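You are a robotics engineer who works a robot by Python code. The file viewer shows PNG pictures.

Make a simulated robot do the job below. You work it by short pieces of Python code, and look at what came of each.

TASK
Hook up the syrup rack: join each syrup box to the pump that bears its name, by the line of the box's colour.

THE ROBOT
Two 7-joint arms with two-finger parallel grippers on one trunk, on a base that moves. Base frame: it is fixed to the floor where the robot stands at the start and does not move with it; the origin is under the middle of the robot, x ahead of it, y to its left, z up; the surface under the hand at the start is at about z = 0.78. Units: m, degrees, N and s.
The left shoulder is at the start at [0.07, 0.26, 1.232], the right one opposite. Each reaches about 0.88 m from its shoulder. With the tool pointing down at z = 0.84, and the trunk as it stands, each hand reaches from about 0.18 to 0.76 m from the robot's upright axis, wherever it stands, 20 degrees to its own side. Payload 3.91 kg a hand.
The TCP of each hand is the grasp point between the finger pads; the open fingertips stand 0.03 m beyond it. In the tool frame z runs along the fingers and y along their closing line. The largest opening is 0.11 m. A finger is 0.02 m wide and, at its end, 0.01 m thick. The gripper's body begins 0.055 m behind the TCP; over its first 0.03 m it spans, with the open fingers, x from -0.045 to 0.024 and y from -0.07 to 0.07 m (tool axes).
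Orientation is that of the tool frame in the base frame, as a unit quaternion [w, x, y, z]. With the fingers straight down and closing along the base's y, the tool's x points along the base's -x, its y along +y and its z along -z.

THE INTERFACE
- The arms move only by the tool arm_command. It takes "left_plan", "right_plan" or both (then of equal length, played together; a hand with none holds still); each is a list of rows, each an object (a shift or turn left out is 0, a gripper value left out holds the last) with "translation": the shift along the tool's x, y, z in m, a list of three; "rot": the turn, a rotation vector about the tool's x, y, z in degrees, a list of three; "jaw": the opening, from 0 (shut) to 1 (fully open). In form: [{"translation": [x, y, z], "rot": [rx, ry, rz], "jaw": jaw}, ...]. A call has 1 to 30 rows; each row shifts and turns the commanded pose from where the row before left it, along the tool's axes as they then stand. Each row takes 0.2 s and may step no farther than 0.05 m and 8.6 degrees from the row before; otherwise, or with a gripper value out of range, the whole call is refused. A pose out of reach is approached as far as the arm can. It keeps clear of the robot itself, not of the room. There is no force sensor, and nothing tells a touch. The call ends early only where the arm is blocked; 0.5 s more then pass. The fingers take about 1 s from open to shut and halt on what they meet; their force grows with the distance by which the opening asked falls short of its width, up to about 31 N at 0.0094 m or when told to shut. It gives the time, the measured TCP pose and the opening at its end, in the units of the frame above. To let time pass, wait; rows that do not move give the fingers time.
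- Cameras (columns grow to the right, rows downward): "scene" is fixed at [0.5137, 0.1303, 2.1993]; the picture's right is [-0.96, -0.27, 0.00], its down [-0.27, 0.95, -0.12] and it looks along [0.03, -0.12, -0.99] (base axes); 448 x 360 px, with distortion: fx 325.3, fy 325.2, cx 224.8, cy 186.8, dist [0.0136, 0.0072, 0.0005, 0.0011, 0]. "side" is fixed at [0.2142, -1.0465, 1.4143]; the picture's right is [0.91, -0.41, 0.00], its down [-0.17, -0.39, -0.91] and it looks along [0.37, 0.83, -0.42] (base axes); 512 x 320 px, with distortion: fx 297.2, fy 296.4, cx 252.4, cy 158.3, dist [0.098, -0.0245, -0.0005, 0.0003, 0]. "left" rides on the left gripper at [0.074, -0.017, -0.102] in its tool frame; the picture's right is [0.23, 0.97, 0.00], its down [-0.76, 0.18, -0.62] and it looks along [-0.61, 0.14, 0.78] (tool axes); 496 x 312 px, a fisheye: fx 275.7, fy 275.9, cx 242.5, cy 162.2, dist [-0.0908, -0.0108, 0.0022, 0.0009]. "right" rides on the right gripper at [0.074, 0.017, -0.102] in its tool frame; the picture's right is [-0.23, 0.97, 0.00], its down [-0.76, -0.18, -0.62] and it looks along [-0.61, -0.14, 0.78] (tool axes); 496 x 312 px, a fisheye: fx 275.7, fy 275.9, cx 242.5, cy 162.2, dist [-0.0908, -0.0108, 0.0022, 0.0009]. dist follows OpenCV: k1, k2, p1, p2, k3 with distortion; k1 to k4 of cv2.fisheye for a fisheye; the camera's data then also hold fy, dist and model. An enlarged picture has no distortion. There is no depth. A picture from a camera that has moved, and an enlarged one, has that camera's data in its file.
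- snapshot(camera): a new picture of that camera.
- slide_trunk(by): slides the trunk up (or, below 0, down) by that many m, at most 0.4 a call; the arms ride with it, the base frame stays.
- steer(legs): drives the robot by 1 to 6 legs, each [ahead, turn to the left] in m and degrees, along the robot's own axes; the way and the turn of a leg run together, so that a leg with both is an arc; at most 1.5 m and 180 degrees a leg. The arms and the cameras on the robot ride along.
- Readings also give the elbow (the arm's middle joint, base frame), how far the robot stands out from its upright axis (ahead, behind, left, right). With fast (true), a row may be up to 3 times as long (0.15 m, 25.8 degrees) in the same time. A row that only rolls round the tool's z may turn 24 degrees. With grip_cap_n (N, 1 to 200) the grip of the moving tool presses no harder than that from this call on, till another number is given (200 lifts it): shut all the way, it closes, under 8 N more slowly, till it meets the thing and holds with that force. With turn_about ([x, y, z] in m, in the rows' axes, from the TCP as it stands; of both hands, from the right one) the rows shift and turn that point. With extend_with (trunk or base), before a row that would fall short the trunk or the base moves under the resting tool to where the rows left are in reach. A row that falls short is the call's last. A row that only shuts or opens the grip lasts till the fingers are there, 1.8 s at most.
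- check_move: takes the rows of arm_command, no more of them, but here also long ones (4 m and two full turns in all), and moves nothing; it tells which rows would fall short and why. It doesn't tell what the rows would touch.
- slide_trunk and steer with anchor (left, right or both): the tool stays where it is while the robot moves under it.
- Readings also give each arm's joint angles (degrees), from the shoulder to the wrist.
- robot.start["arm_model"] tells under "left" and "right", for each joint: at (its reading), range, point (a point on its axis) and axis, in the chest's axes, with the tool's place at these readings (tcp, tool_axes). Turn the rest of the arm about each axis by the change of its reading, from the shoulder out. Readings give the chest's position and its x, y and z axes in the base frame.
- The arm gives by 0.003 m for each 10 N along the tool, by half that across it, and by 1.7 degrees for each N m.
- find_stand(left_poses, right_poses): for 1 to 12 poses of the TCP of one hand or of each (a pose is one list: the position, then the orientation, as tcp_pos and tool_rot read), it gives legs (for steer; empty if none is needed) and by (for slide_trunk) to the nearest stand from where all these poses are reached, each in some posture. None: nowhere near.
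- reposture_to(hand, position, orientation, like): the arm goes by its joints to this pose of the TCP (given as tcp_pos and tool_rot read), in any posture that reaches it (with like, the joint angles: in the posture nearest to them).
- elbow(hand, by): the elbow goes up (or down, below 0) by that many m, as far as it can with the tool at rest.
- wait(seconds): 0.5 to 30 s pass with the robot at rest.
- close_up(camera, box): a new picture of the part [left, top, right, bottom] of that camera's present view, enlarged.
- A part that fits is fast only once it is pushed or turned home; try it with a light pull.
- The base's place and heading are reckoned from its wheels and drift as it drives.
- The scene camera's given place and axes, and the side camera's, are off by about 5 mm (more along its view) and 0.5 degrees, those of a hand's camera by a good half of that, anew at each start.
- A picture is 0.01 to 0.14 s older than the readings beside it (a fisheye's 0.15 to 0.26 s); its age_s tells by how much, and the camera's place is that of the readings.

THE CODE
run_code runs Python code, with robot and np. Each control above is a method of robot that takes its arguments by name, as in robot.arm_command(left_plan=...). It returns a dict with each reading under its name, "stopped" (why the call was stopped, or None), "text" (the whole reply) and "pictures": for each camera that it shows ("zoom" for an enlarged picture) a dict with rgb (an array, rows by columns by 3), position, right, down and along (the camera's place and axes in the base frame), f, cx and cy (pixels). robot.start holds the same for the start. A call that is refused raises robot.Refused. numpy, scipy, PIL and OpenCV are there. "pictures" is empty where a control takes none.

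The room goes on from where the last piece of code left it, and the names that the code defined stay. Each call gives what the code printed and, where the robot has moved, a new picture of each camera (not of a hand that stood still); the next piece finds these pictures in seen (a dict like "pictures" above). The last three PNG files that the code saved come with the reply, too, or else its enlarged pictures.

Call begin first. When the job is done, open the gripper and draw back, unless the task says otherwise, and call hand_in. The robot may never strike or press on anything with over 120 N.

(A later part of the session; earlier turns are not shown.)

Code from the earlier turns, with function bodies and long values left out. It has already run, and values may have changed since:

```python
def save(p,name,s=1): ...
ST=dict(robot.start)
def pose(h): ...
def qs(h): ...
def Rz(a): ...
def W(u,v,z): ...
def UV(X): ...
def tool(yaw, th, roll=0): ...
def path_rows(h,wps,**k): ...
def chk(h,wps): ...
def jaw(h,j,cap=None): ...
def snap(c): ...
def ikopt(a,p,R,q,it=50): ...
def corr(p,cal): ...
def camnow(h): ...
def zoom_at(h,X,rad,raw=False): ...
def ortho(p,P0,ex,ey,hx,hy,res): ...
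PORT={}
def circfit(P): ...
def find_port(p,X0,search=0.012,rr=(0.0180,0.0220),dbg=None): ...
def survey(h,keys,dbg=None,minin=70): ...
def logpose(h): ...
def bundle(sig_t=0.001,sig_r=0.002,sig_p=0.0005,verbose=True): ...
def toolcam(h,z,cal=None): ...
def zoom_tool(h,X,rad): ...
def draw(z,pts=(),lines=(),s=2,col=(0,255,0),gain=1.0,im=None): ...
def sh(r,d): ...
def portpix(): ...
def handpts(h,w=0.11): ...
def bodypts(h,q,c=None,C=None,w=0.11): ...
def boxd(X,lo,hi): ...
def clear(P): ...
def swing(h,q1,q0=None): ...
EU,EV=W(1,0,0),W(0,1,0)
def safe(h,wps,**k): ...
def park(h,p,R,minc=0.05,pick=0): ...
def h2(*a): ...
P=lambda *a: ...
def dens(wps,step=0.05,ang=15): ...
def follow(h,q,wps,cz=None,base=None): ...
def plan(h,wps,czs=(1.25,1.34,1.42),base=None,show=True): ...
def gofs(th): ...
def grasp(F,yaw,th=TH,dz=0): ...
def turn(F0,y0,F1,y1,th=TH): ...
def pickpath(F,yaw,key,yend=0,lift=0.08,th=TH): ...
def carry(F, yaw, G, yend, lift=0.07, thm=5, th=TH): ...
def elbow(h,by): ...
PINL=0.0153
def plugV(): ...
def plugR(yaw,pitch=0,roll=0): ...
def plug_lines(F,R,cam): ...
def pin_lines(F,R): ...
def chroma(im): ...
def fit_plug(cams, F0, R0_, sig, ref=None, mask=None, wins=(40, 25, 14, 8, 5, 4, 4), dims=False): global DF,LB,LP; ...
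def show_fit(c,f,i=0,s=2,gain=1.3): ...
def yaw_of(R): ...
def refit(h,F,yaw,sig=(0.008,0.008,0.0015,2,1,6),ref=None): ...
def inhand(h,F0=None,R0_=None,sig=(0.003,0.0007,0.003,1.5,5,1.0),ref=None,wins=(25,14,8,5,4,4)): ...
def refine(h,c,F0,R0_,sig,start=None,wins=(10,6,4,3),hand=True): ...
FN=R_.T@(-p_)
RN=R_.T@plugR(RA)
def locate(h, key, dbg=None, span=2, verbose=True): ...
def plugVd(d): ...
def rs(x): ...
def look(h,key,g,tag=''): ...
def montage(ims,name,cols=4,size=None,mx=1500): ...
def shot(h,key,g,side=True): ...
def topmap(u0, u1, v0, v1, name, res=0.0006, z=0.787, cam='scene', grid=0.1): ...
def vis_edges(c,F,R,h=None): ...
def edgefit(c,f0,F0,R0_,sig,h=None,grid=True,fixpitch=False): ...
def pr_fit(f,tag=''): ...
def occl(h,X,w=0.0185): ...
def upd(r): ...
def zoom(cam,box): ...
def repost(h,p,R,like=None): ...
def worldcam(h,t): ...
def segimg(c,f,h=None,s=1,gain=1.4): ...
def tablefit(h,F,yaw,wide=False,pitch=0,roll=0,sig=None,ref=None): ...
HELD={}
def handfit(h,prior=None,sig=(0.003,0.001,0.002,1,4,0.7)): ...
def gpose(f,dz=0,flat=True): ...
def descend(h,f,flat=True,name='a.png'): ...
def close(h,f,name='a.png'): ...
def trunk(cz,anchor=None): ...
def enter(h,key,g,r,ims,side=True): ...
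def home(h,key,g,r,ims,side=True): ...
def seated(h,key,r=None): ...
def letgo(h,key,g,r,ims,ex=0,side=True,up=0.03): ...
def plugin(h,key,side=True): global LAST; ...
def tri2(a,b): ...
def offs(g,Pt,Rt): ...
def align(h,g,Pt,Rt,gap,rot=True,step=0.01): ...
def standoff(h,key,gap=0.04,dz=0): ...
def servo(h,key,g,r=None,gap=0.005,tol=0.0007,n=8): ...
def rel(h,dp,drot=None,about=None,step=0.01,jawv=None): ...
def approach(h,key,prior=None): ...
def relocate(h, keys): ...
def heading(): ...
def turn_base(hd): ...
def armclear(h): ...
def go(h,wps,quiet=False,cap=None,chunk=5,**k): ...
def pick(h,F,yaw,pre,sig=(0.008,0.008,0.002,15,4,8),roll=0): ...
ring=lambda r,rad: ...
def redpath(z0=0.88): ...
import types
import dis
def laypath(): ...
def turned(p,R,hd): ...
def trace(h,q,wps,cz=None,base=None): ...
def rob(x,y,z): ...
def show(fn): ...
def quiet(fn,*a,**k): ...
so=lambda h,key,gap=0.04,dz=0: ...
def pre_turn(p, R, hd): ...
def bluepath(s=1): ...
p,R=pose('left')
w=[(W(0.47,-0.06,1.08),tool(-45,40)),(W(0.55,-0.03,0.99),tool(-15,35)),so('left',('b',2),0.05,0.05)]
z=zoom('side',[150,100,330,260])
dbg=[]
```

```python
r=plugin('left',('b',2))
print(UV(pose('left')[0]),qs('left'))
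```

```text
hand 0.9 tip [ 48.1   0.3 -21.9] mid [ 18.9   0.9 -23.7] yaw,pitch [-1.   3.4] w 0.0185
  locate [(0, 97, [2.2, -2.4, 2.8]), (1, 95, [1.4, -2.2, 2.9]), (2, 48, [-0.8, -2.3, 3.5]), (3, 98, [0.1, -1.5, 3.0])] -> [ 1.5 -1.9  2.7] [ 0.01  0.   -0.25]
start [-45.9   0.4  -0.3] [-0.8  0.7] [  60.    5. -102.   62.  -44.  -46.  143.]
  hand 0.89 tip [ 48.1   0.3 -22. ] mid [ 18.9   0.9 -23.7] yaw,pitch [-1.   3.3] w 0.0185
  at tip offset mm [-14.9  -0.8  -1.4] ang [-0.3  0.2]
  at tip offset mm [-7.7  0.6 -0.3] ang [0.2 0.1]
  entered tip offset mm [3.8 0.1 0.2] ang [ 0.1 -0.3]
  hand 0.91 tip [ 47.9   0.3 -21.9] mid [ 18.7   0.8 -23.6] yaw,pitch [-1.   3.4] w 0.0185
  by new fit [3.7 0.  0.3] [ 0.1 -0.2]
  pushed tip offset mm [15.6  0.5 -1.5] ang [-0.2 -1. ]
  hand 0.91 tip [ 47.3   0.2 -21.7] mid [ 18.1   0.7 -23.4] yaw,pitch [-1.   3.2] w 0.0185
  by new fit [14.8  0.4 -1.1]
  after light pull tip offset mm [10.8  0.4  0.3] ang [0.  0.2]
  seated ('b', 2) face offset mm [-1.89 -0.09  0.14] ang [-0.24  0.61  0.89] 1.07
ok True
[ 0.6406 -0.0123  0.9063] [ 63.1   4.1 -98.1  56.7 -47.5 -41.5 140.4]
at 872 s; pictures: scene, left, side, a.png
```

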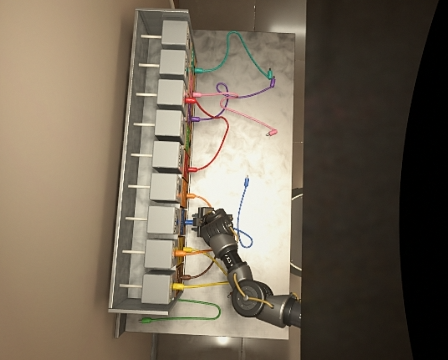

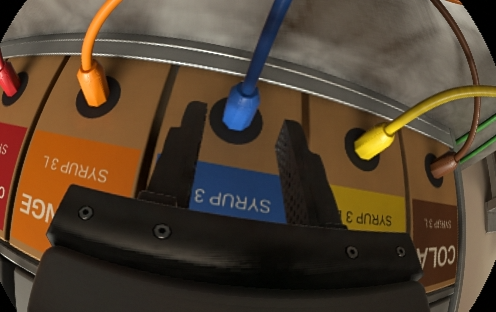

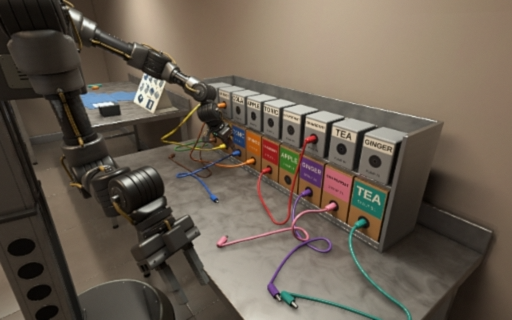

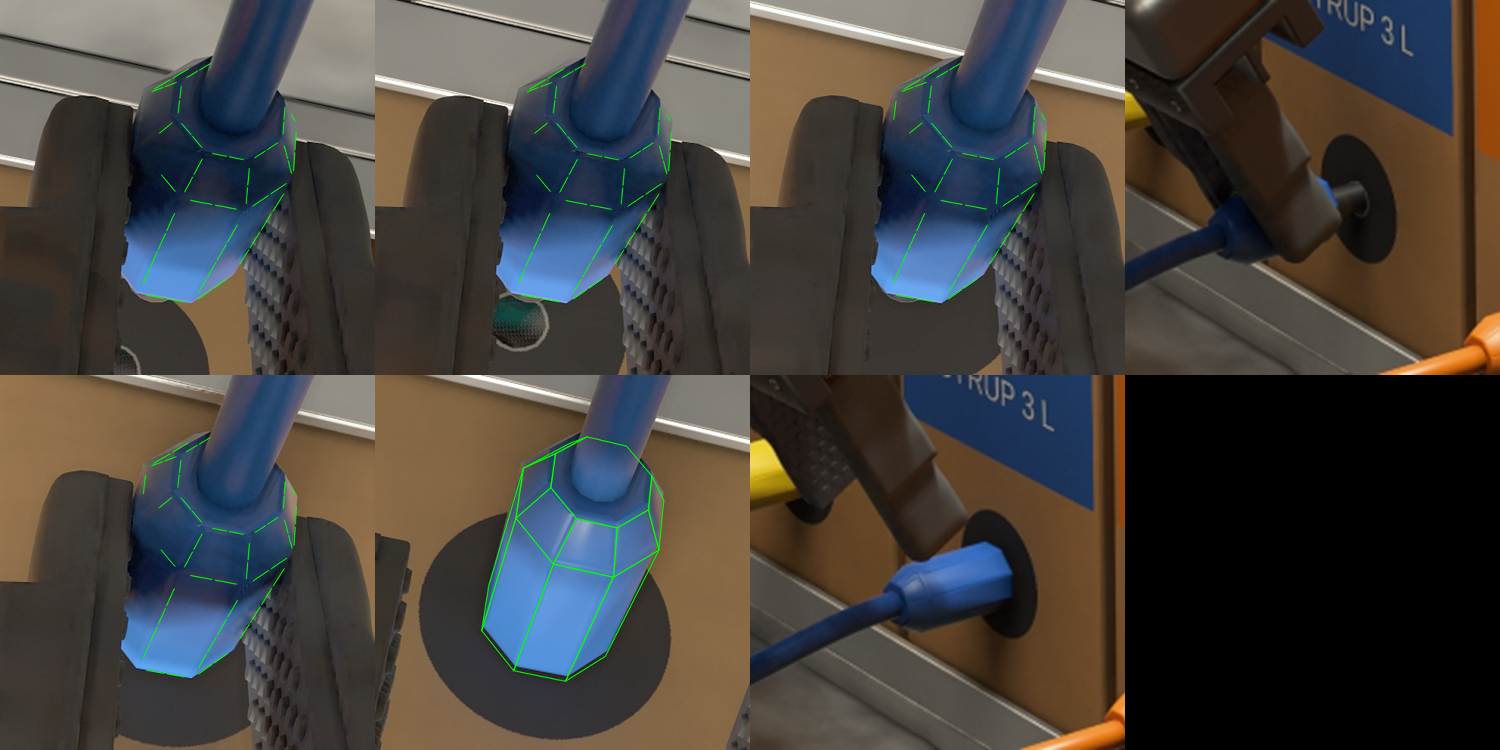

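```python
show(seated); show(home); show(letgo)
```

```text
seated ['r', 'COPY', 'TO_BOOL', 'to L1', 'locate + NULL', 'h, key', 'False', "('verbose',)", 'CALL_KW', 'r, r', 'UNPACK_SEQUENCE', 'Pt, Rt', 'zoom_tool + NULL', 'h, Pt', '0.014', 'Rt', 'None', 'None', 'BUILD_SLICE', '0', 'BUILD_TUPLE', 'BINARY_SUBSCR', '*', '-', '0.026', 'CALL', 'z', 'BUILD_LIST', '(0.006, 0.0004, 0.0004, 4, 1.5, 1.5)', 'LIST_EXTEND', 'sig', 'fit_plug + NULL', 'z', 'BUILD_LIST', 'Pt, Rt', 'sig', '(25, 14, 8, 5, 4)', "('wins',)", 'CALL_KW', 'f', 'edgefit + NULL', 'z, f', 'Pt, Rt', 'sig', 'CALL', 'f', 'print + NULL', "'  seated'", 'key', "'face offset mm'", 'f', "'x'", 'BINARY_SUBSCR', 'None', '3', 'BINARY_SLICE', "'ang'", 'f', "'x'", 'BINARY_SUBSCR', '3', 'None', 'BINARY_SLICE', 'f', "'rms'", 'BINARY_SUBSCR', 'CALL', 'draw + NULL', 'z', 'plug_lines + NULL', 'Pt, Rt', 'z', 'CALL', '1', '1.4', "('lines', 's', 'gain')", 'CALL_KW', 'f', 'BUILD_TUPLE', 'RETURN_VALUE']
home ['offs + NULL', 'g', 'BUILD_LIST', 'r', 'LIST_EXTEND', 'INTRINSIC_LIST_TO_TUPLE', 'CALL_FUNCTION_EX', 'UNPACK_SEQUENCE', 'o, a', 'rel + NULL', 'h, r', '1', 'BINARY_SUBSCR', 'None', 'None', 'BUILD_SLICE', '0', 'BUILD_TUPLE', 'BINARY_SUBSCR', 'PINL', '0.0045', '+', 'o', '0', 'BINARY_SUBSCR', '-', '*', '0.004', "('step',)", 'CALL_KW', 'look + NULL', 'h, key', 'g', "'  pushed'", 'CALL', 'r', 'offs + NULL', 'g', 'BUILD_LIST', 'r', 'LIST_EXTEND', 'INTRINSIC_LIST_TO_TUPLE', 'CALL_FUNCTION_EX', 'UNPACK_SEQUENCE', 'o, a', 'o', '0', 'BINARY_SUBSCR', 'd0', '0', 'ex', 'range + NULL', '2', 'CALL', 'GET_ITER', 'to L3', 'i', 'o', '0', 'BINARY_SUBSCR', '0.0143', 'bool(>)', 'to L2', 'to L4', 'rel + NULL', 'h, r', '1', 'BINARY_SUBSCR', 'None', 'None', 'BUILD_SLICE', '0', 'BUILD_TUPLE', 'BINARY_SUBSCR', '0.003', '*', '0.003', "('step',)", 'CALL_KW',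 'ex', '0.003', '+=', 'ex', 'look + NULL', 'h, key', 'g', "'  pushed more'", 'CALL', 'r', 'offs + NULL', 'g', 'BUILD_LIST', 'r', 'LIST_EXTEND', 'INTRINSIC_LIST_TO_TUPLE', 'CALL_FUNCTION_EX', 'UNPACK_SEQUENCE', 'o, a', 'to L1', 'END_FOR', 'handfit + NULL', 'h, g', 'CALL', 'g2', 'print + NULL', "'  by new fit'", 'offs + NULL', 'g2', 'BUILD_LIST', 'r', 'LIST_EXTEND', 'INTRINSIC_LIST_TO_TUPLE', 'CALL_FUNCTION_EX', '0', 'BINARY_SUBSCR', '1000', '*', 'round + NULL|self', '1', 'CALL', 'CALL', 'ims', 'append + NULL|self', 'g2', "'im'", 'BINARY_SUBSCR', 'CALL', 'o', '0', 'BINARY_SUBSCR', '0.0138', '>', 'r, ex', 'BUILD_TUPLE', 'RETURN_VALUE']
letgo ['rel + NULL', 'h, r', '1', 'BINARY_SUBSCR', 'None', 'None', 'BUILD_SLICE', '0', 'BUILD_TUPLE', 'BINARY_SUBSCR', 'UNARY_NEGATIVE', '0.005', 'ex', '+', '*', '0.005', "('step',)", 'CALL_KW', 'jaw + NULL', 'h', '0.0', '3', "('cap',)", 'CALL_KW', 'rel + NULL', 'h, r', '1', 'BINARY_SUBSCR', 'None', 'None', 'BUILD_SLICE', '0', 'BUILD_TUPLE', 'BINARY_SUBSCR', 'UNARY_NEGATIVE', '0.01', '*', '0.0025', "('step',)", 'CALL_KW', 'look + NULL', 'h, key', 'g', "'  after light pull'", 'CALL', 'r', 'jaw + NULL', 'h', '0.38', '200', "('cap',)", 'CALL_KW', 'pose + NULL', 'h', 'CALL', 'UNPACK_SEQUENCE', 'p, R', 'go + NULL', 'h, p', '0.015', 'EU', '*', '-', '0', '0', 'up', 'BUILD_LIST', '+', 'R', 'BUILD_TUPLE', 'BUILD_LIST', '0.015', 'True', "('step', 'quiet')", 'CALL_KW', 'seated + NULL', 'h, key', 'CALL', 'UNPACK_SEQUENCE', 'im, f', 'ims', 'append + NULL|self', 'im', 'CALL', 'side', 'TO_BOOL', 'to L1', 'ims', 'append + NULL|self', 'zoom_at + NULL', "'side'", 'PORT', 'key', 'BINARY_SUBSCR', '0.015', 'EU', '*', '-', '0.025', 'CALL', "'rgb'", 'BINARY_SUBSCR', 'None', 'None', 'BUILD_SLICE', '96', '416', 'BUILD_SLICE', 'BUILD_TUPLE', 'BINARY_SUBSCR', 'CALL', 'f',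 'RETURN_VALUE']
at 872 s; pictures: none, as the robot has not moved
```

```python
ims=[]
p0,R0=pose('left')
for d in [(0,0,0),(0.0,-0.02,0.03),(-0.01,-0.055,0.04),(0,-0.11,0.02)]:
    go('left',[(p0+d[0]*EU+d[1]*np.cross([0,0,1],EU)+np.array([0,0,d[2]]),R0)],quiet=True,step=0.02)
    for k in (2,3):
        try:
            im,f=seated('left',('b',k)); ims.append(im)
        except Exception as e: print(k,repr(e))
montage(ims,'a.png',size=375)
```

```text
seated ('b', 2) face offset mm [-1.7  -0.09 -0.06] ang [-0.37  0.66  0.88] 1.07
  seated ('b', 3) face offset mm [-0.53  0.09 -0.14] ang [-0.3  -0.1  -0.95] 1.06
  seated ('b', 2) face offset mm [-1.67 -0.08 -0.07] ang [-1.    0.51  0.9 ] 1.05
  seated ('b', 3) face offset mm [-0.15 -0.01 -0.29] ang [-1.08 -0.5  -0.56] 1.03
  seated ('b', 2) face offset mm [-1.73 -0.05  0.04] ang [-0.33  0.4   0.81] 1.04
  seated ('b', 3) face offset mm [-0.35  0.02 -0.25] ang [-2.45 -0.36 -0.65] 1.04
  seated ('b', 2) face offset mm [-1.71  0.09  0.1 ] ang [-0.4   0.42  0.66] 1.05
  seated ('b', 3) face offset mm [-0.17  0.13 -0.25] ang [-1.75 -0.83 -0.36] 1.04
at 875 s; pictures: scene, left, side, a.png
```

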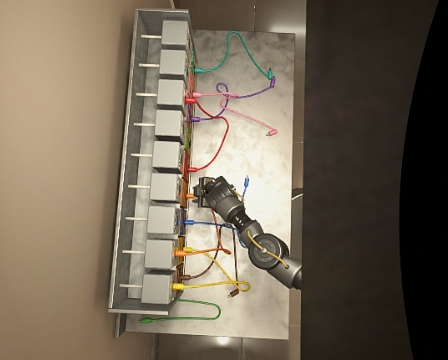

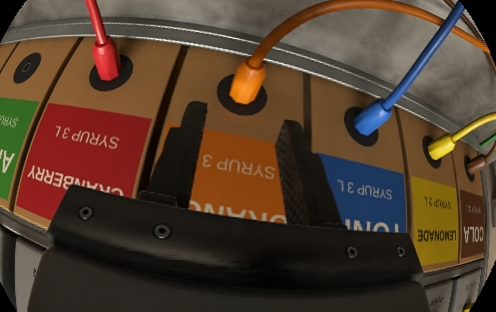

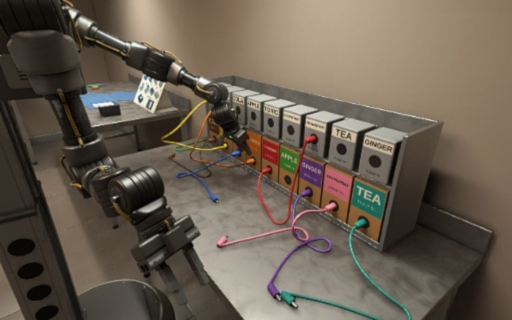

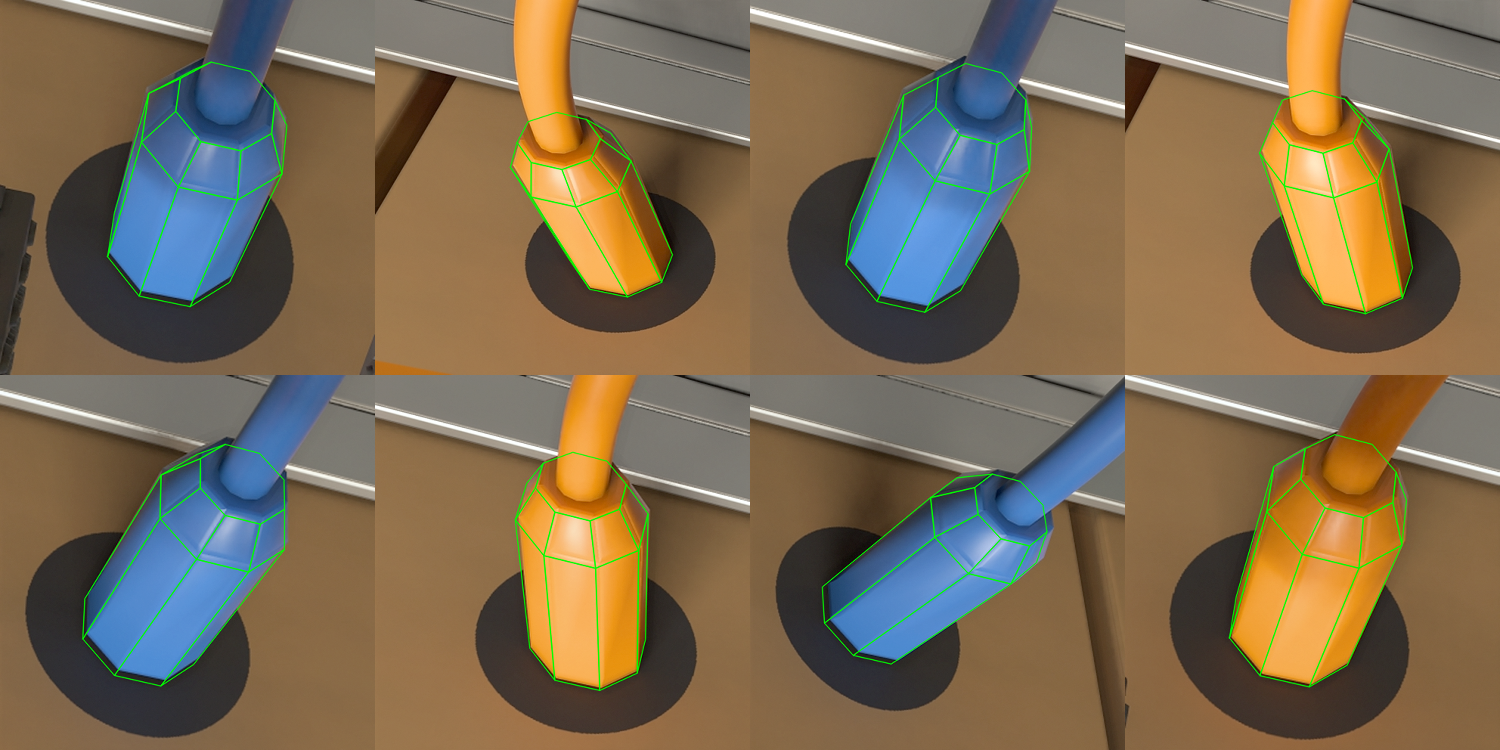

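```python
print(PINL,FN,RN.round(3))
def repush(h,key,push=0.008,via=None):
    Pt,Rt=PORT[key],plugR(0)
    R=tool(0,33); p=Pt-R@FN-0.003*EU
    up=np.array([0,0,0.035])-0.012*EU
    if not safe(h,(via or [])+[(p+up,R)],step=0.02): return
    Pt,Rt=locate(h,key); im0,f0=seated(h,key,(Pt,Rt))
    ax=Rt[:,0]; R=Rt@RN.T; p=Pt+ax*(f0['x'][0]/1000-0.0025)-R@FN
    go(h,[(p+up*0.4,R),(p,R)],step=0.01,quiet=True)
    e=p-pose(h)[0]; print('  at grasp err mm',(e*1000).round(1))
    if np.abs(e).max()>0.001: rel(h,e,step=0.005)
    jaw(h,0.0,cap=200)
    g=handfit(h,dict(F=FN-0.0025*RN[:,0]*-1,R=RN))
    r=look(h,key,g,'  gripped'); o0=offs(g,*r)[0][0]
    rel(h,ax*push,step=0.003)
    r=look(h,key,g,'  pushed')
    g2=handfit(h,g); print('  by new fit',(offs(g2,*r)[0]*1000).round(1))
    ims=[im0,g2['im']]
    f=letgo(h,key,g2,r,ims,ex=push-0.006)
    montage(ims,'a.png',size=375)
    return f
r=repush('left',('b',2),via=[(p0+np.array([0,0,0.02]),R0)])
```

```text
0.0153 [-0.0123 -0.      0.0336] [[-0.839 -0.    -0.545]
 [ 0.     1.     0.   ]
 [ 0.545  0.    -0.839]]
left err (array([0.6, 1. , 0.7]), 0.26) q [  57.   -1. -120.   54.  -12.  -69.  147.] w 0.0412 min arm clearance 0.072
  locate [(0, 64, [0.7, -0.5, 0.4]), (1, 97, [0.2, -0.7, 0.4]), (2, 98, [-0.4, -0.6, 0.5]), (3, 98, [-0.8, -0.3, 0.6])] -> [-0.  -0.5  0.5] [-0.03 -0.01 -0.2 ]
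  seated ('b', 2) face offset mm [-1.84 -0.08  0.22] ang [-0.46 -0.13  0.99] 1.01
STOPPED stopped in row 3 (left hand): the arm was blocked; the commanded pose is now the measured one ["left hand out of reach, approached as far as the arm can: row 2 (row 2: the arm would meet the robot's body; short by 0.01 m and 1.0 degrees)"] (array([616.7,  -5.3, 799.1]), 88.77) [  45.   -6. -123.   34.    9.  -62.  135.]
  at grasp err mm [-601.8 -135.2 -799.1]
Traceback (most recent call last):
  File "code176", line 22, in <module>
    r=repush('left',('b',2),via=[(p0+np.array([0,0,0.02]),R0)])
  File "code176", line 11, in repush
    if np.abs(e).max()>0.001: rel(h,e,step=0.005)
                              ~~~^^^^^^^^^^^^^^^^
  File "code77", line 6, in rel
    r=upd(robot.arm_command(**{h+'_plan':rows}))
          ~~~~~~~~~~~~~~~~~^^^^^^^^^^^^^^^^^^^^
Refused: the rows must be a list of 1 to 30 entries
at 884 s; pictures: scene, left, side, 1660_zoom.png, 1661_zoom.png, 1662_zoom.png
```

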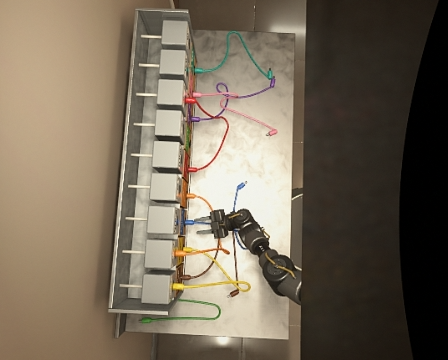

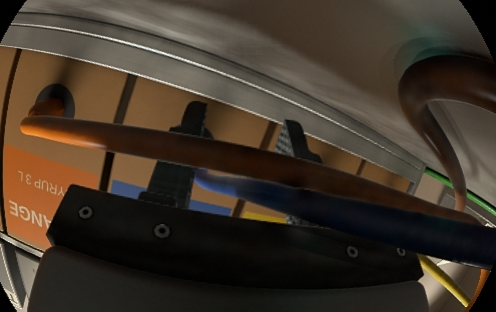

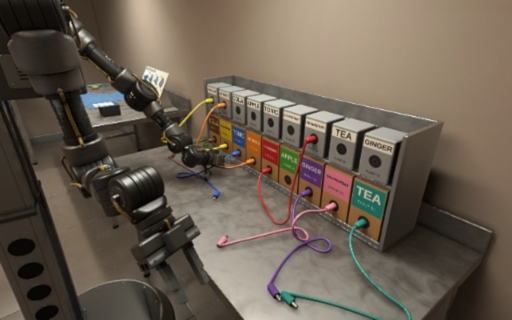

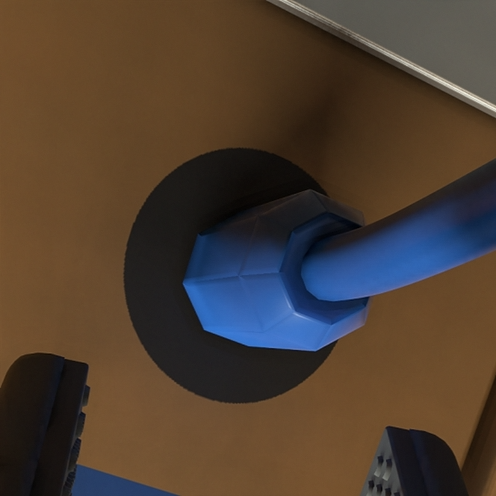

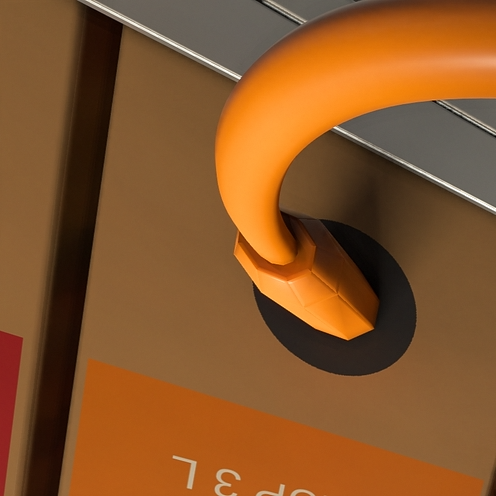

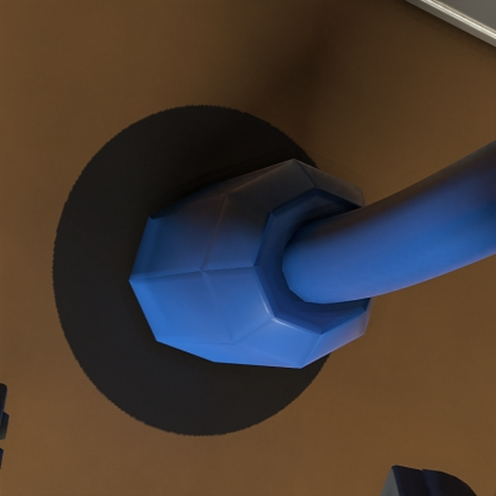

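```python
show(tool); show(rel); show(look); show(offs)
p,R=pose('left'); print(UV(p), (Rz(-13.15)@R).round(3), 'tilt', np.degrees(np.arccos(-R[2,2])))
print('camera', UV(p+R@np.array([0.074,-0.017,-0.102])))
z=zoom('side',[150,110,280,210]); save(z,'b.png',2)
z=zoom('scene',[170,170,290,300]); save(z,'c.png',2)
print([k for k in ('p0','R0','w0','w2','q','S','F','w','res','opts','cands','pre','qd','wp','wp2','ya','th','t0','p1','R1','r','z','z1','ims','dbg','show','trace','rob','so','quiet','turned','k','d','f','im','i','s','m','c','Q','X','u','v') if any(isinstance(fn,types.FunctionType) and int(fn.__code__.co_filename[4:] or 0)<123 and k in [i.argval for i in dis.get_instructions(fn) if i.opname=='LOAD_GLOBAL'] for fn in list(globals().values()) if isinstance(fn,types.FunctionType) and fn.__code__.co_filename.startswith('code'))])
```

```text
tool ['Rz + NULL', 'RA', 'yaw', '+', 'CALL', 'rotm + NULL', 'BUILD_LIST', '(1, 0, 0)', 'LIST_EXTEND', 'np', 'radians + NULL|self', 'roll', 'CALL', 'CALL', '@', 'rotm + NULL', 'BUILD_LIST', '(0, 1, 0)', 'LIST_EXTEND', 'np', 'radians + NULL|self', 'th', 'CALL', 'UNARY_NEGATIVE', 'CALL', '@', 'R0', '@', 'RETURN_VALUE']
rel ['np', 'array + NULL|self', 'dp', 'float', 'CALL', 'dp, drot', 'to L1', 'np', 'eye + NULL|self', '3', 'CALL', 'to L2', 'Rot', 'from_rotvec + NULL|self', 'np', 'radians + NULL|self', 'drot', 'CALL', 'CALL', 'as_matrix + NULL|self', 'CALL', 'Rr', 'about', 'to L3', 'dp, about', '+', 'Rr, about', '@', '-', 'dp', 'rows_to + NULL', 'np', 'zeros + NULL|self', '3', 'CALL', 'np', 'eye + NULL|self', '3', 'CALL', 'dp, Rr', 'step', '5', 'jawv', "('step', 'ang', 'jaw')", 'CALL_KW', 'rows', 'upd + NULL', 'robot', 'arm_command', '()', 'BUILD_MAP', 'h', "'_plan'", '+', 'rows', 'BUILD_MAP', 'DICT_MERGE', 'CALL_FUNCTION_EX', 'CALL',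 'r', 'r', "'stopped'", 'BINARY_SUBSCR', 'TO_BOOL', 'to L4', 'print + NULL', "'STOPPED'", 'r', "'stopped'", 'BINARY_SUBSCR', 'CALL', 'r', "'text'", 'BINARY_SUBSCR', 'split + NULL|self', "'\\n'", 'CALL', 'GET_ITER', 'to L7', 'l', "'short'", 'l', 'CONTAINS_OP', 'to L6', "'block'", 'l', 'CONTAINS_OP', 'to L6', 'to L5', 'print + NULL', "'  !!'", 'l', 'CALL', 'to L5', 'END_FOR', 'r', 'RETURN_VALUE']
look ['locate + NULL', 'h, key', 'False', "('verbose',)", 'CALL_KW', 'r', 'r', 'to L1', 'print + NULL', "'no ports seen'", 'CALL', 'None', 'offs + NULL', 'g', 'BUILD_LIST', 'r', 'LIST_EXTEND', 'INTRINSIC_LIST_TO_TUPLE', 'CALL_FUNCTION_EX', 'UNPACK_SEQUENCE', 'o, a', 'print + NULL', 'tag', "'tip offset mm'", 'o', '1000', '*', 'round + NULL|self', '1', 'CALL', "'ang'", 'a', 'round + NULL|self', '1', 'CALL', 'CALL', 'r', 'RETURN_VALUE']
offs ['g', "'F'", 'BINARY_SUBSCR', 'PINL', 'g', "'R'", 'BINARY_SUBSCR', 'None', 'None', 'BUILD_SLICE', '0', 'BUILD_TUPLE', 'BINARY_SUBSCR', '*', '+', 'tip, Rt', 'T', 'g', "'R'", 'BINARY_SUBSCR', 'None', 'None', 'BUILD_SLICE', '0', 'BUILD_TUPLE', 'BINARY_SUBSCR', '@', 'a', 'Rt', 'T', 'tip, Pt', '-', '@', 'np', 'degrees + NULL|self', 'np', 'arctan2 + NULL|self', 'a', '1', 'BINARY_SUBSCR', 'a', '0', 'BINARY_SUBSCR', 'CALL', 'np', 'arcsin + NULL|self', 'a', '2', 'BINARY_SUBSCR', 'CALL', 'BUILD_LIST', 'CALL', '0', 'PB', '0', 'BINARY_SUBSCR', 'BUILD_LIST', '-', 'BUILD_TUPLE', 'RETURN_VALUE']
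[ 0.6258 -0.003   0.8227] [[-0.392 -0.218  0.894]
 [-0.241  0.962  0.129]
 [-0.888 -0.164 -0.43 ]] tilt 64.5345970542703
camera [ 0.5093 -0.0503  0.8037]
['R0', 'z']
at 884 s; pictures: b.png, c.png
```

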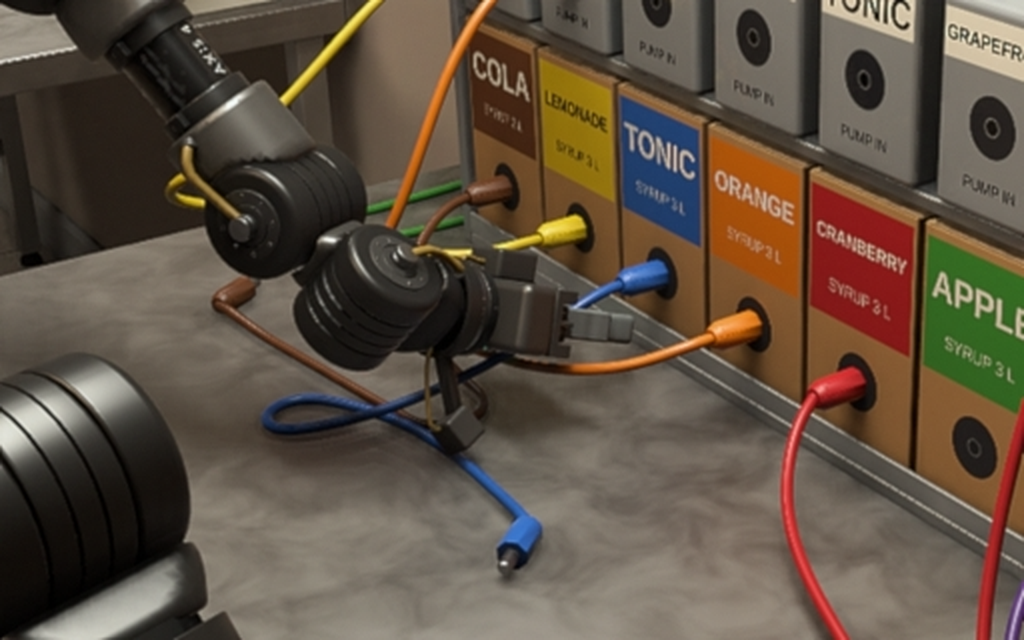

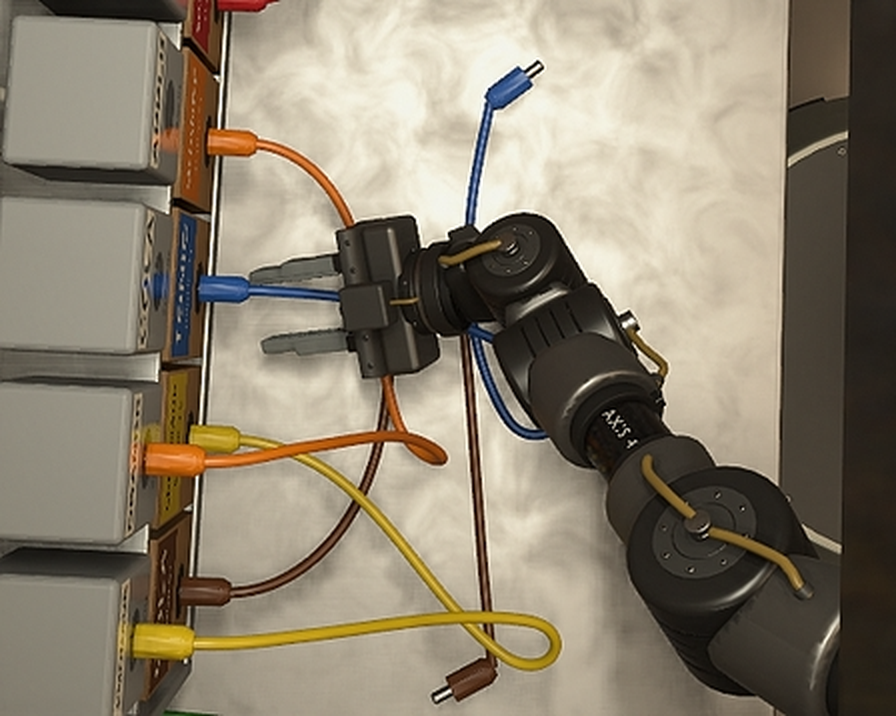

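```python
R0=np.diag([-1.,1.,-1.])
print((tool(0,33)@RN[:,0]).round(4), EU.round(4), (tool(0,33)@RN[:,2]).round(4))
p,R=pose('left')
r=go('left',[(p+np.array([0,0,0.03])-0.005*EU,R),(p+np.array([0,0,0.10])-0.015*EU,R)],step=0.012)
z=zoom('side',[150,110,280,210]); save(z,'b.png',2)
```

```text
[ 0.9738  0.2275 -0.    ] [0.9738 0.2275 0.    ] [0. 0. 1.]
STOPPED stopped in row 3 (left hand): the arm was blocked; the commanded pose is now the measured one [] (array([  5.6,   6.8, -58.6]), 5.83) [  50.    2. -117.   56.    9.  -73.  124.]
at 887 s; pictures: scene, right, left, side, b.png
```

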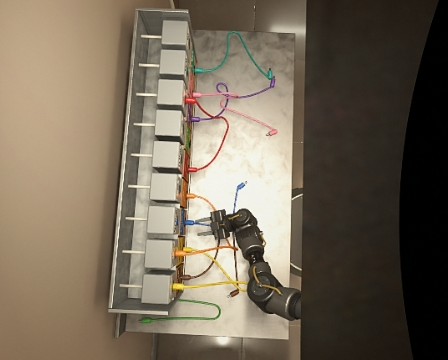

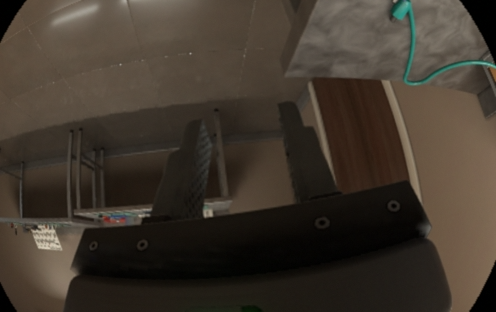

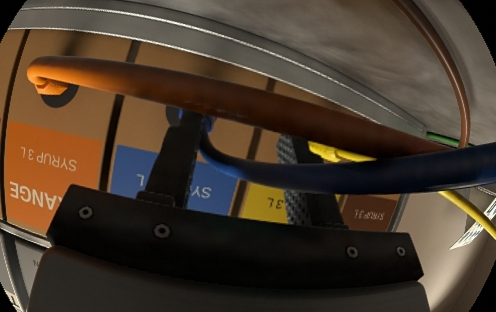

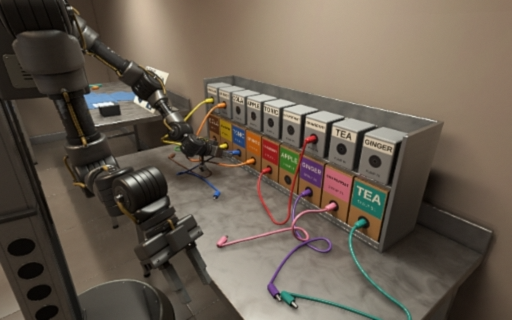

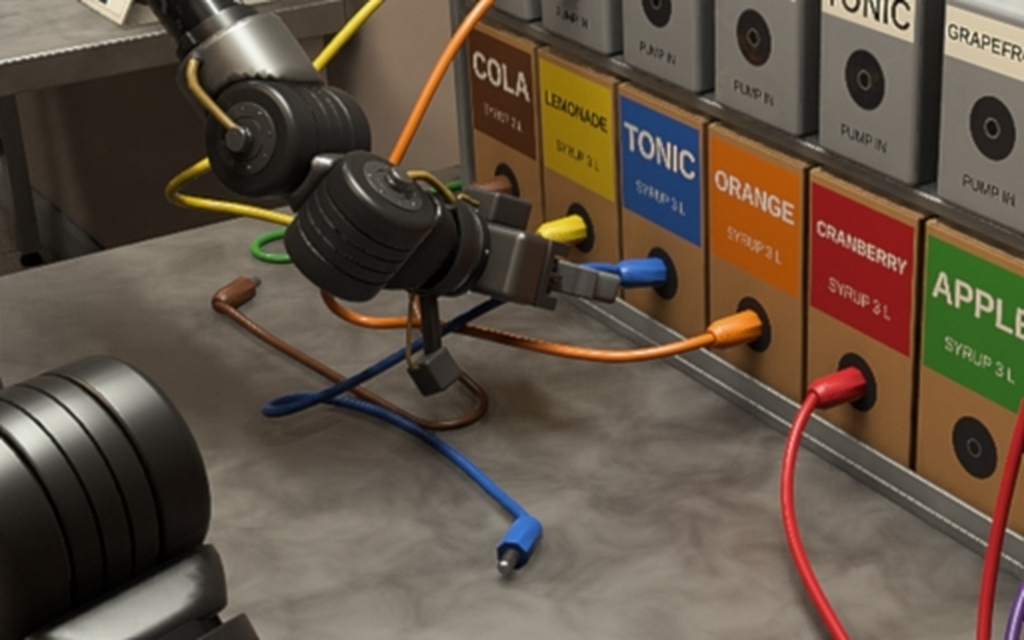

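```python
show(go); show(upd); show(path_rows); show(pose)
print({k:(np.round(v,4) if isinstance(v,np.ndarray) else v) for k,v in ST.items() if k not in ('pictures','text')})
print(ST.get('text'))
p,R=pose('left'); print(UV(p), (Rz(-13.15)@R).round(3), 'tilt', np.degrees(np.arccos(-R[2,2])))
z=zoom('scene',[170,170,320,320]); save(z,'c.png',2)
z=zoom('side',[0,0,280,220]); save(z,'b.png',2)
```

```text
go ['c', 'last', 'path_rows + NULL', 'h, wps', 'BUILD_TUPLE', 'BUILD_MAP', 'k', 'DICT_MERGE', 'CALL_FUNCTION_EX', 'UNPACK_SEQUENCE', 'rows, p', 'R', 'armclear + NULL', 'h', 'CALL', 'last', '1', 'mn', 'range + NULL', '0', 'len + NULL', 'rows', 'CALL', 'chunk', 'CALL', 'GET_ITER', 'EXTENDED_ARG', 'to L9', 'i', 'h', "'_plan'", '+', 'rows, i', 'i, chunk', '+', 'BINARY_SLICE', 'BUILD_MAP', 'kw', 'cap', 'TO_BOOL', 'to L2', 'cap, kw', "'grip_cap_n'", 'STORE_SUBSCR', 'upd + NULL', 'robot', 'arm_command', '()', 'BUILD_MAP', 'kw', 'DICT_MERGE', 'CALL_FUNCTION_EX', 'CALL', 'r, r', "'text'", 'BINARY_SUBSCR', 'split + NULL|self', "'\\n'", 'CALL', 'GET_ITER', 'l', 'SWAP', 'BUILD_LIST', 'SWAP', 'GET_ITER', 'to L5', 'l', "'short by'", 'l', 'CONTAINS_OP', 'to L4', 'to L3', 'l', 'LIST_APPEND', 'to L3', 'END_FOR', 'sh_', 'l', 'r', "'stopped'", 'BINARY_SUBSCR', 'TO_BOOL', 'to L6', 'sh_', 'TO_BOOL', 'to L7', 'print + NULL', "'STOPPED'", 'r', "'stopped'", 'BINARY_SUBSCR', 'sh_', 'err + NULL', 'h, p', 'R', 'CALL', 'qs + NULL', 'h', 'CALL', 'round + NULL|self', 'CALL', 'CALL', 'False', 'armclear + NULL', 'h', 'CALL', 'c', 'min + NULL', 'mn', 'min + NULL', 'c', 'CALL', 'CALL', 'mn', 'i, chunk', '+', 'len + NULL', 'rows', 'CALL', 'bool(<)', 'to L8', 'any + NULL', 'c', 'last', 'BUILD_TUPLE', '<code object <genexpr> at 0x7f176fde60b0, file "code83", line 13>', 'MAKE_FUNCTION', 'closure', '(0, 1)', 'GET_ITER',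 'CALL', 'CALL', 'TO_BOOL', 'to L8', 'print + NULL', "'GUARD: arm near rack/table'", 'c', 'qs + NULL', 'h', 'CALL', 'round + NULL|self', 'CALL', 'CALL', 'False', 'c', 'last', 'EXTENDED_ARG', 'to L1', 'END_FOR', 'err + NULL', 'h, p', 'R', 'CALL', 'e', 'quiet', 'TO_BOOL', 'to L10', 'np', 'linalg', 'norm + NULL|self', 'e', '0', 'BINARY_SUBSCR', 'CALL', '4.5', 'bool(>)', 'to L10', 'e', '1', 'BINARY_SUBSCR', '1.5', 'bool(>)', 'to L11', 'print + NULL', 'h', "'err'", 'e', "'q'", 'qs + NULL', 'h', 'CALL', 'round + NULL|self', 'CALL', "'w'", 'ST', 'h', "'_gripper_width'", '+', 'BINARY_SUBSCR', "'min arm clearance %.3f'", 'mn', '%', 'CALL', 'True', 'SWAP', 'SWAP', 'l', 'RERAISE']
upd ['r', 'items + NULL|self', 'CALL', 'GET_ITER', 'to L3', 'UNPACK_SEQUENCE', 'k, v', 'k', "'pictures'", 'bool(!=)', 'to L2', 'to L1', 'v', 'RAW', 'k', 'STORE_SUBSCR', 'to L1', 'END_FOR', 'ST', 'update + NULL|self', 'RAW', 'CALL', "('left_tcp_pos', 'right_tcp_pos', 'left_elbow', 'right_elbow', 'chest position')", 'GET_ITER', 'to L5', 'k', 'TB', '0', 'BINARY_SUBSCR', 'np', 'array + NULL|self', 'RAW', 'k', 'BINARY_SUBSCR', 'float', 'CALL', '@', 'TB', '1', 'BINARY_SUBSCR', '+', 'ST', 'k', 'STORE_SUBSCR', 'to L4', 'END_FOR', "('left_tool_rot', 'right_tool_rot')", 'GET_ITER', 'to L7', 'k', 'R2q + NULL', 'TB', '0', 'BINARY_SUBSCR', 'q2R + NULL', 'RAW', 'k', 'BINARY_SUBSCR', 'CALL', '@', 'CALL', 'ST', 'k', 'STORE_SUBSCR', 'to L6', 'END_FOR', 'TB', '0', 'BINARY_SUBSCR', 'np', 'array + NULL|self', 'RAW', "'chest axes'", 'BINARY_SUBSCR', 'CALL', 'T', '@', 'T', 'ST', "'chest axes'", 'STORE_SUBSCR', 'r', 'RETURN_VALUE']
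path_rows ['pose + NULL', 'h', 'CALL', 'UNPACK_SEQUENCE', 'p, R', 'BUILD_LIST', 'rows', 'wps', 'GET_ITER', 'to L6', 'UNPACK_SEQUENCE', 'p1, R1', 'p1', 'to L2', 'p', 'to L3', 'np', 'array + NULL|self', 'p1', 'float', 'CALL', 'p1, R1', 'to L4', 'R', 'to L5', 'R1', 'R1', 'rows', 'rows_to + NULL', 'p, R', 'p1, R1', 'BUILD_TUPLE', 'BUILD_MAP', 'k', 'DICT_MERGE', 'CALL_FUNCTION_EX', '+=', 'rows, p1', 'R1', 'R, p', 'to L1', 'END_FOR', 'rows, p', 'R', 'BUILD_TUPLE', 'RETURN_VALUE']
pose ['np', 'array + NULL|self', 'ST', 'h', "'_tcp_pos'", '+', 'BINARY_SUBSCR', 'float', 'CALL', 'q2R + NULL', 'ST', 'h', "'_tool_rot'", '+', 'BINARY_SUBSCR', 'CALL', 'BUILD_TUPLE', 'RETURN_VALUE']
{'stopped': 'stopped in row 3 (left hand): the arm was blocked; the commanded pose is now the measured one', 'clock': 886.6, 'left_tcp_pos': array([0.5994, 0.1439, 0.8641]), 'left_tool_rot': [0.5063760074785593, -0.21097904901463094, 0.8317978504204081, 0.08475562496344796], 'left_gripper_width': 0.0426, 'left_joint angles': [50.0, 2.1, -116.8, 56.1, 8.8, -73.4, 124.3], 'left_elbow': array([0.3269, 0.2796, 1.1654]), 'right_tcp_pos': array([ 0.2673, -0.6153,  0.9767]), 'right_tool_rot': [0.2764668473377233, 0.4838441557376414, 0.8134474378673253, -0.16662587166689583], 'right_gripper_width': 0.0414, 'right_joint angles': [4.4, -7.3, 80.3, 118.5, -15.3, -74.9, 0.3], 'right_elbow': array([ 0.1267, -0.2259,  1.0371]), 'trunk travel left (down, up)': [-0.925, 0.015], 'robot x, y, heading': [-0.0016, 0.0002, 5.3], 'stands out': [0.648, 0.284, 0.329, 0.676], 'chest position': array([0.0028, 0.0029, 1.4169]), 'chest axes': array([[ 0.9964,  0.0848, -0.0021],
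       [-0.0848,  0.9964,  0.0009],
       [ 0.0022, -0.0007,  1.    ]]), 'arm_model': {'left': {'at': [169.6, 12.51, -128.32, 109.1, -45.83, 67.68, -172.46], 'range': [[-66.0, 170.0], [-23.0, 147.0], [-147.0, 147.0], [2.0, 144.0], [-84.0, 84.0], [-115.0, 115.0], [-172.0, 172.0]], 'point': [[0.0698, 0.1878, 0.0001], [0.0698, 0.2602, 0.0001], [0.0898, 0.2847, 0.1091], [0.1564, 0.3184, 0.3651], [0.2951, 0.1325, 0.333], [0.3663, 0.1233, 0.3037], [0.3663, 0.1231, 0.2487]], 'axis': [[0.0, -1.0, 0.0], [-0.9836, 0.0, 0.1805], [-0.1762, -0.2166, -0.9602], [0.7474, 0.6054, -0.2737], [-0.3761, 0.0459, -0.9255], [0.128, 0.9918, -0.0028], [-0.0006, 0.0029, 1.0]], 'slides': [False, False, False, False, False, False, False], 'tcp': [0.3664, 0.1227, 0.1137], 'tool_axes': [[-1.0, -0.0033, -0.0006], [-0.0033, 1.0, -0.0029], [0.0006, -0.0029, -1.0]]}, 'right': {'at': [135.88, 20.08, -87.31, 118.4, -83.65, 46.52, -167.81], 'range': [[-66.0, 170.0], [-23.0, 147.0], [-147.0, 147.0], [2.0, 144.0], [-84.0, 84.0], [-115.0, 115.0], [-172.0, 172.0]], 'point': [[0.0698, -0.1878, 0.0001], [0.0698, -0.2601, 0.0001], [0.1441, -0.2991, 0.0766], [0.3236, -0.361, 0.2639], [0.3142, -0.1271, 0.2689], [0.3692, -0.1152, 0.2155], [0.3692, -0.1152, 0.1605]], 'axis': [[0.0, -1.0, 0.0], [0.7179, 0.0, -0.6961], [0.6538, -0.3434, 0.6743], [-0.7283, -0.044, 0.6838], [0.6727, 0.1442, 0.7258], [-0.2103, 0.9776, 0.0006], [0.0001, 0.0007, -1.0]], 'slides': [False, False, False, False, False, False, False], 'tcp': [0.3692, -0.1151, 0.0255], 'tool_axes': [[-1.0, 0.0009, 0.0], [0.0009, 1.0, 0.0007], [0.0001, 0.0007, -1.0]]}}, 'taken': '', "right joints allow a turn about the tool's z of": [330.0, -300.0], "left joints allow a turn about the tool's z of": [360.0, -130.0], 'right hand out of reach, approached as far as the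 arm can': 'row 1', 'left hand out of reach, approached as far as the arm can': "row 2 (row 2: the arm would meet the robot's body; short by 0.01 m and 1.0 degrees)", 'cut short': 'leg 1', 'stopped in row 3 (left hand)': 'the arm was blocked; the commanded pose is now the measured one'}
clock: 886.6
left_tcp_pos: [0.5986, 0.142, 0.8641]
left_tool_rot: [0.506, -0.213, 0.831, 0.086]
left_gripper_width: 0.0426
left_joint angles: [50.0, 2.1, -116.8, 56.1, 8.8, -73.4, 124.3]
left_elbow: [0.3255, 0.2763, 1.1654]
right_tcp_pos: [0.2704, -0.6189, 0.9767]
right_tool_rot: [0.277, 0.482, 0.815, -0.166]
right_gripper_width: 0.0414
right_joint angles: [4.4, -7.3, 80.3, 118.5, -15.3, -74.9, 0.3]
right_elbow: [0.1278, -0.2302, 1.0371]
left joints allow a turn about the tool's z of: [360.0, -130.0]
trunk travel left (down, up): [-0.925, 0.015]
robot x, y, heading: [-0.0016, 0.0002, 5.3]
stands out: [0.648, 0.284, 0.329, 0.676]
chest position: [0.0027, -0.002, 1.4169]
chest axes: [[0.996, 0.0898, -0.0021], [-0.0898, 0.996, 0.0009], [0.0022, -0.0007, 1.0]]
stopped in row 3 (left hand): the arm was blocked; the commanded pose is now the measured one
[0.6164 0.0038 0.8641] [[-0.448 -0.221  0.866]
 [-0.168  0.972  0.162]
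 [-0.878 -0.073 -0.473]] tilt 61.78381836774032
at 887 s; pictures: c.png, b.png
```

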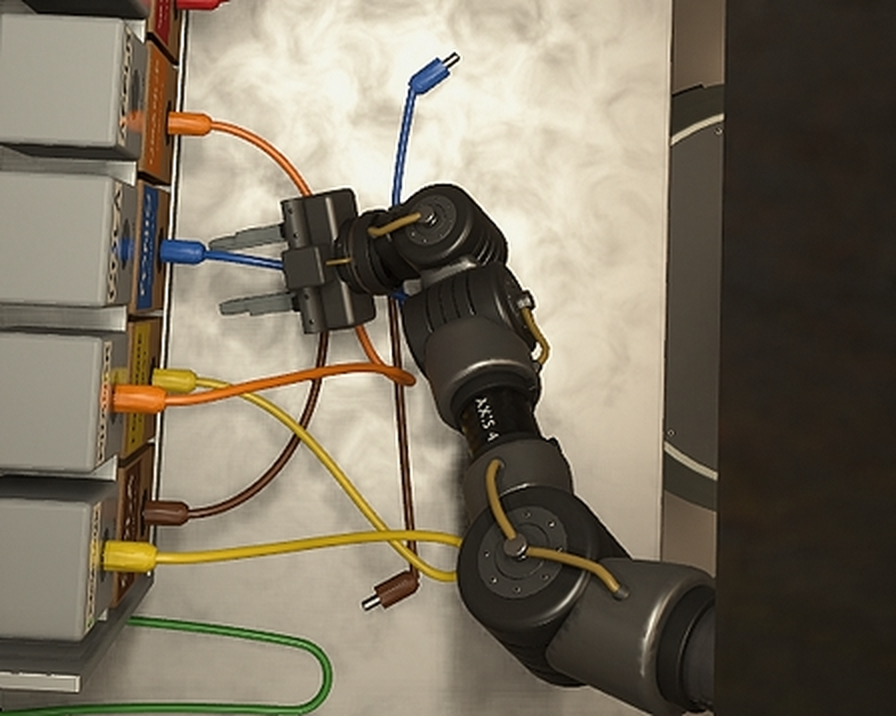

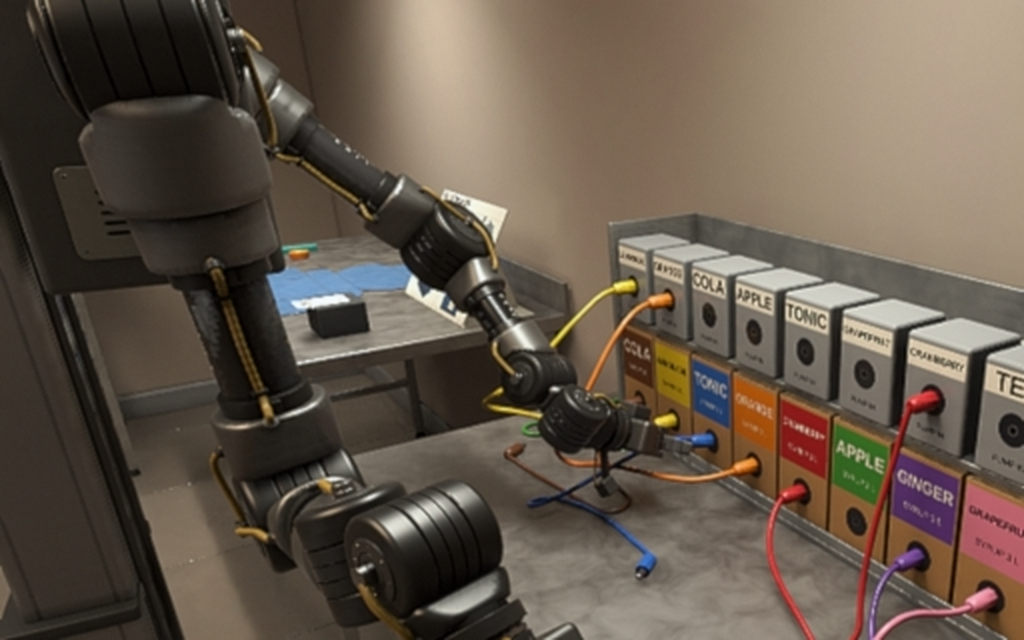

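```python
p,R=pose('left')
print(chk('left',[(p+np.array([0,0,0.05]),R)]))
r=go('left',[(p+np.array([0,0,0.01]),R)],step=0.005)
print(UV(pose('left')[0]))
```

```text
every row is in reach
left err (array([-0.3,  1.3, -6.4]), 0.55) q [  51.    3. -117.   59.    9.  -75.  124.] w 0.0423 min arm clearance 0.111
[0.6161 0.0051 0.8677]
at 888 s; pictures: scene, left, side
```

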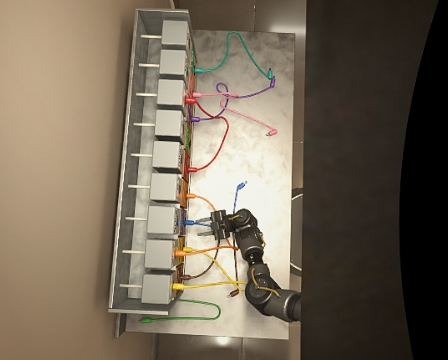

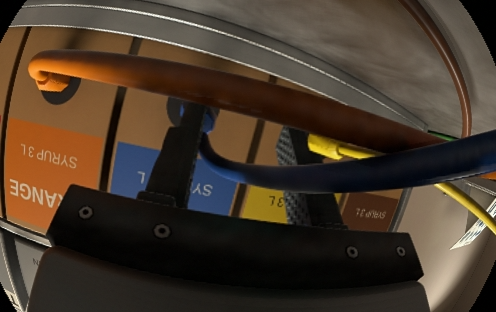

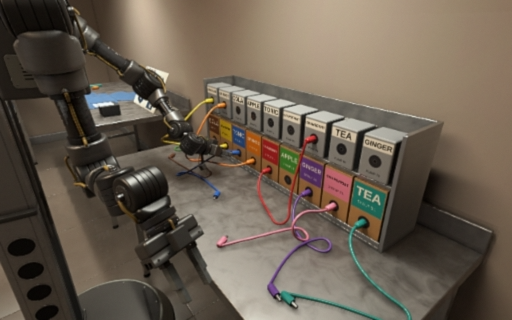

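```python
for i in range(3):
    p,R=pose('left')
    r=go('left',[(p+np.array([0,0,0.015])-0.003*EU,R)],step=0.005)
    print(UV(pose('left')[0]), ST['chest position'])
    if not r: break
z=zoom('side',[150,110,280,210]); save(z,'b.png',2)
```

```text
STOPPED stopped in row 4 (left hand): the arm was blocked; the commanded pose is now the measured one [] (array([ -0.8,   3.5, -13. ]), 3.4) [  50.    4. -112.   60.    7.  -74.  120.]
[0.6123 0.0086 0.8697] [0.0022 0.0047 1.4162]
at 889 s; pictures: scene, left, side, b.png
```

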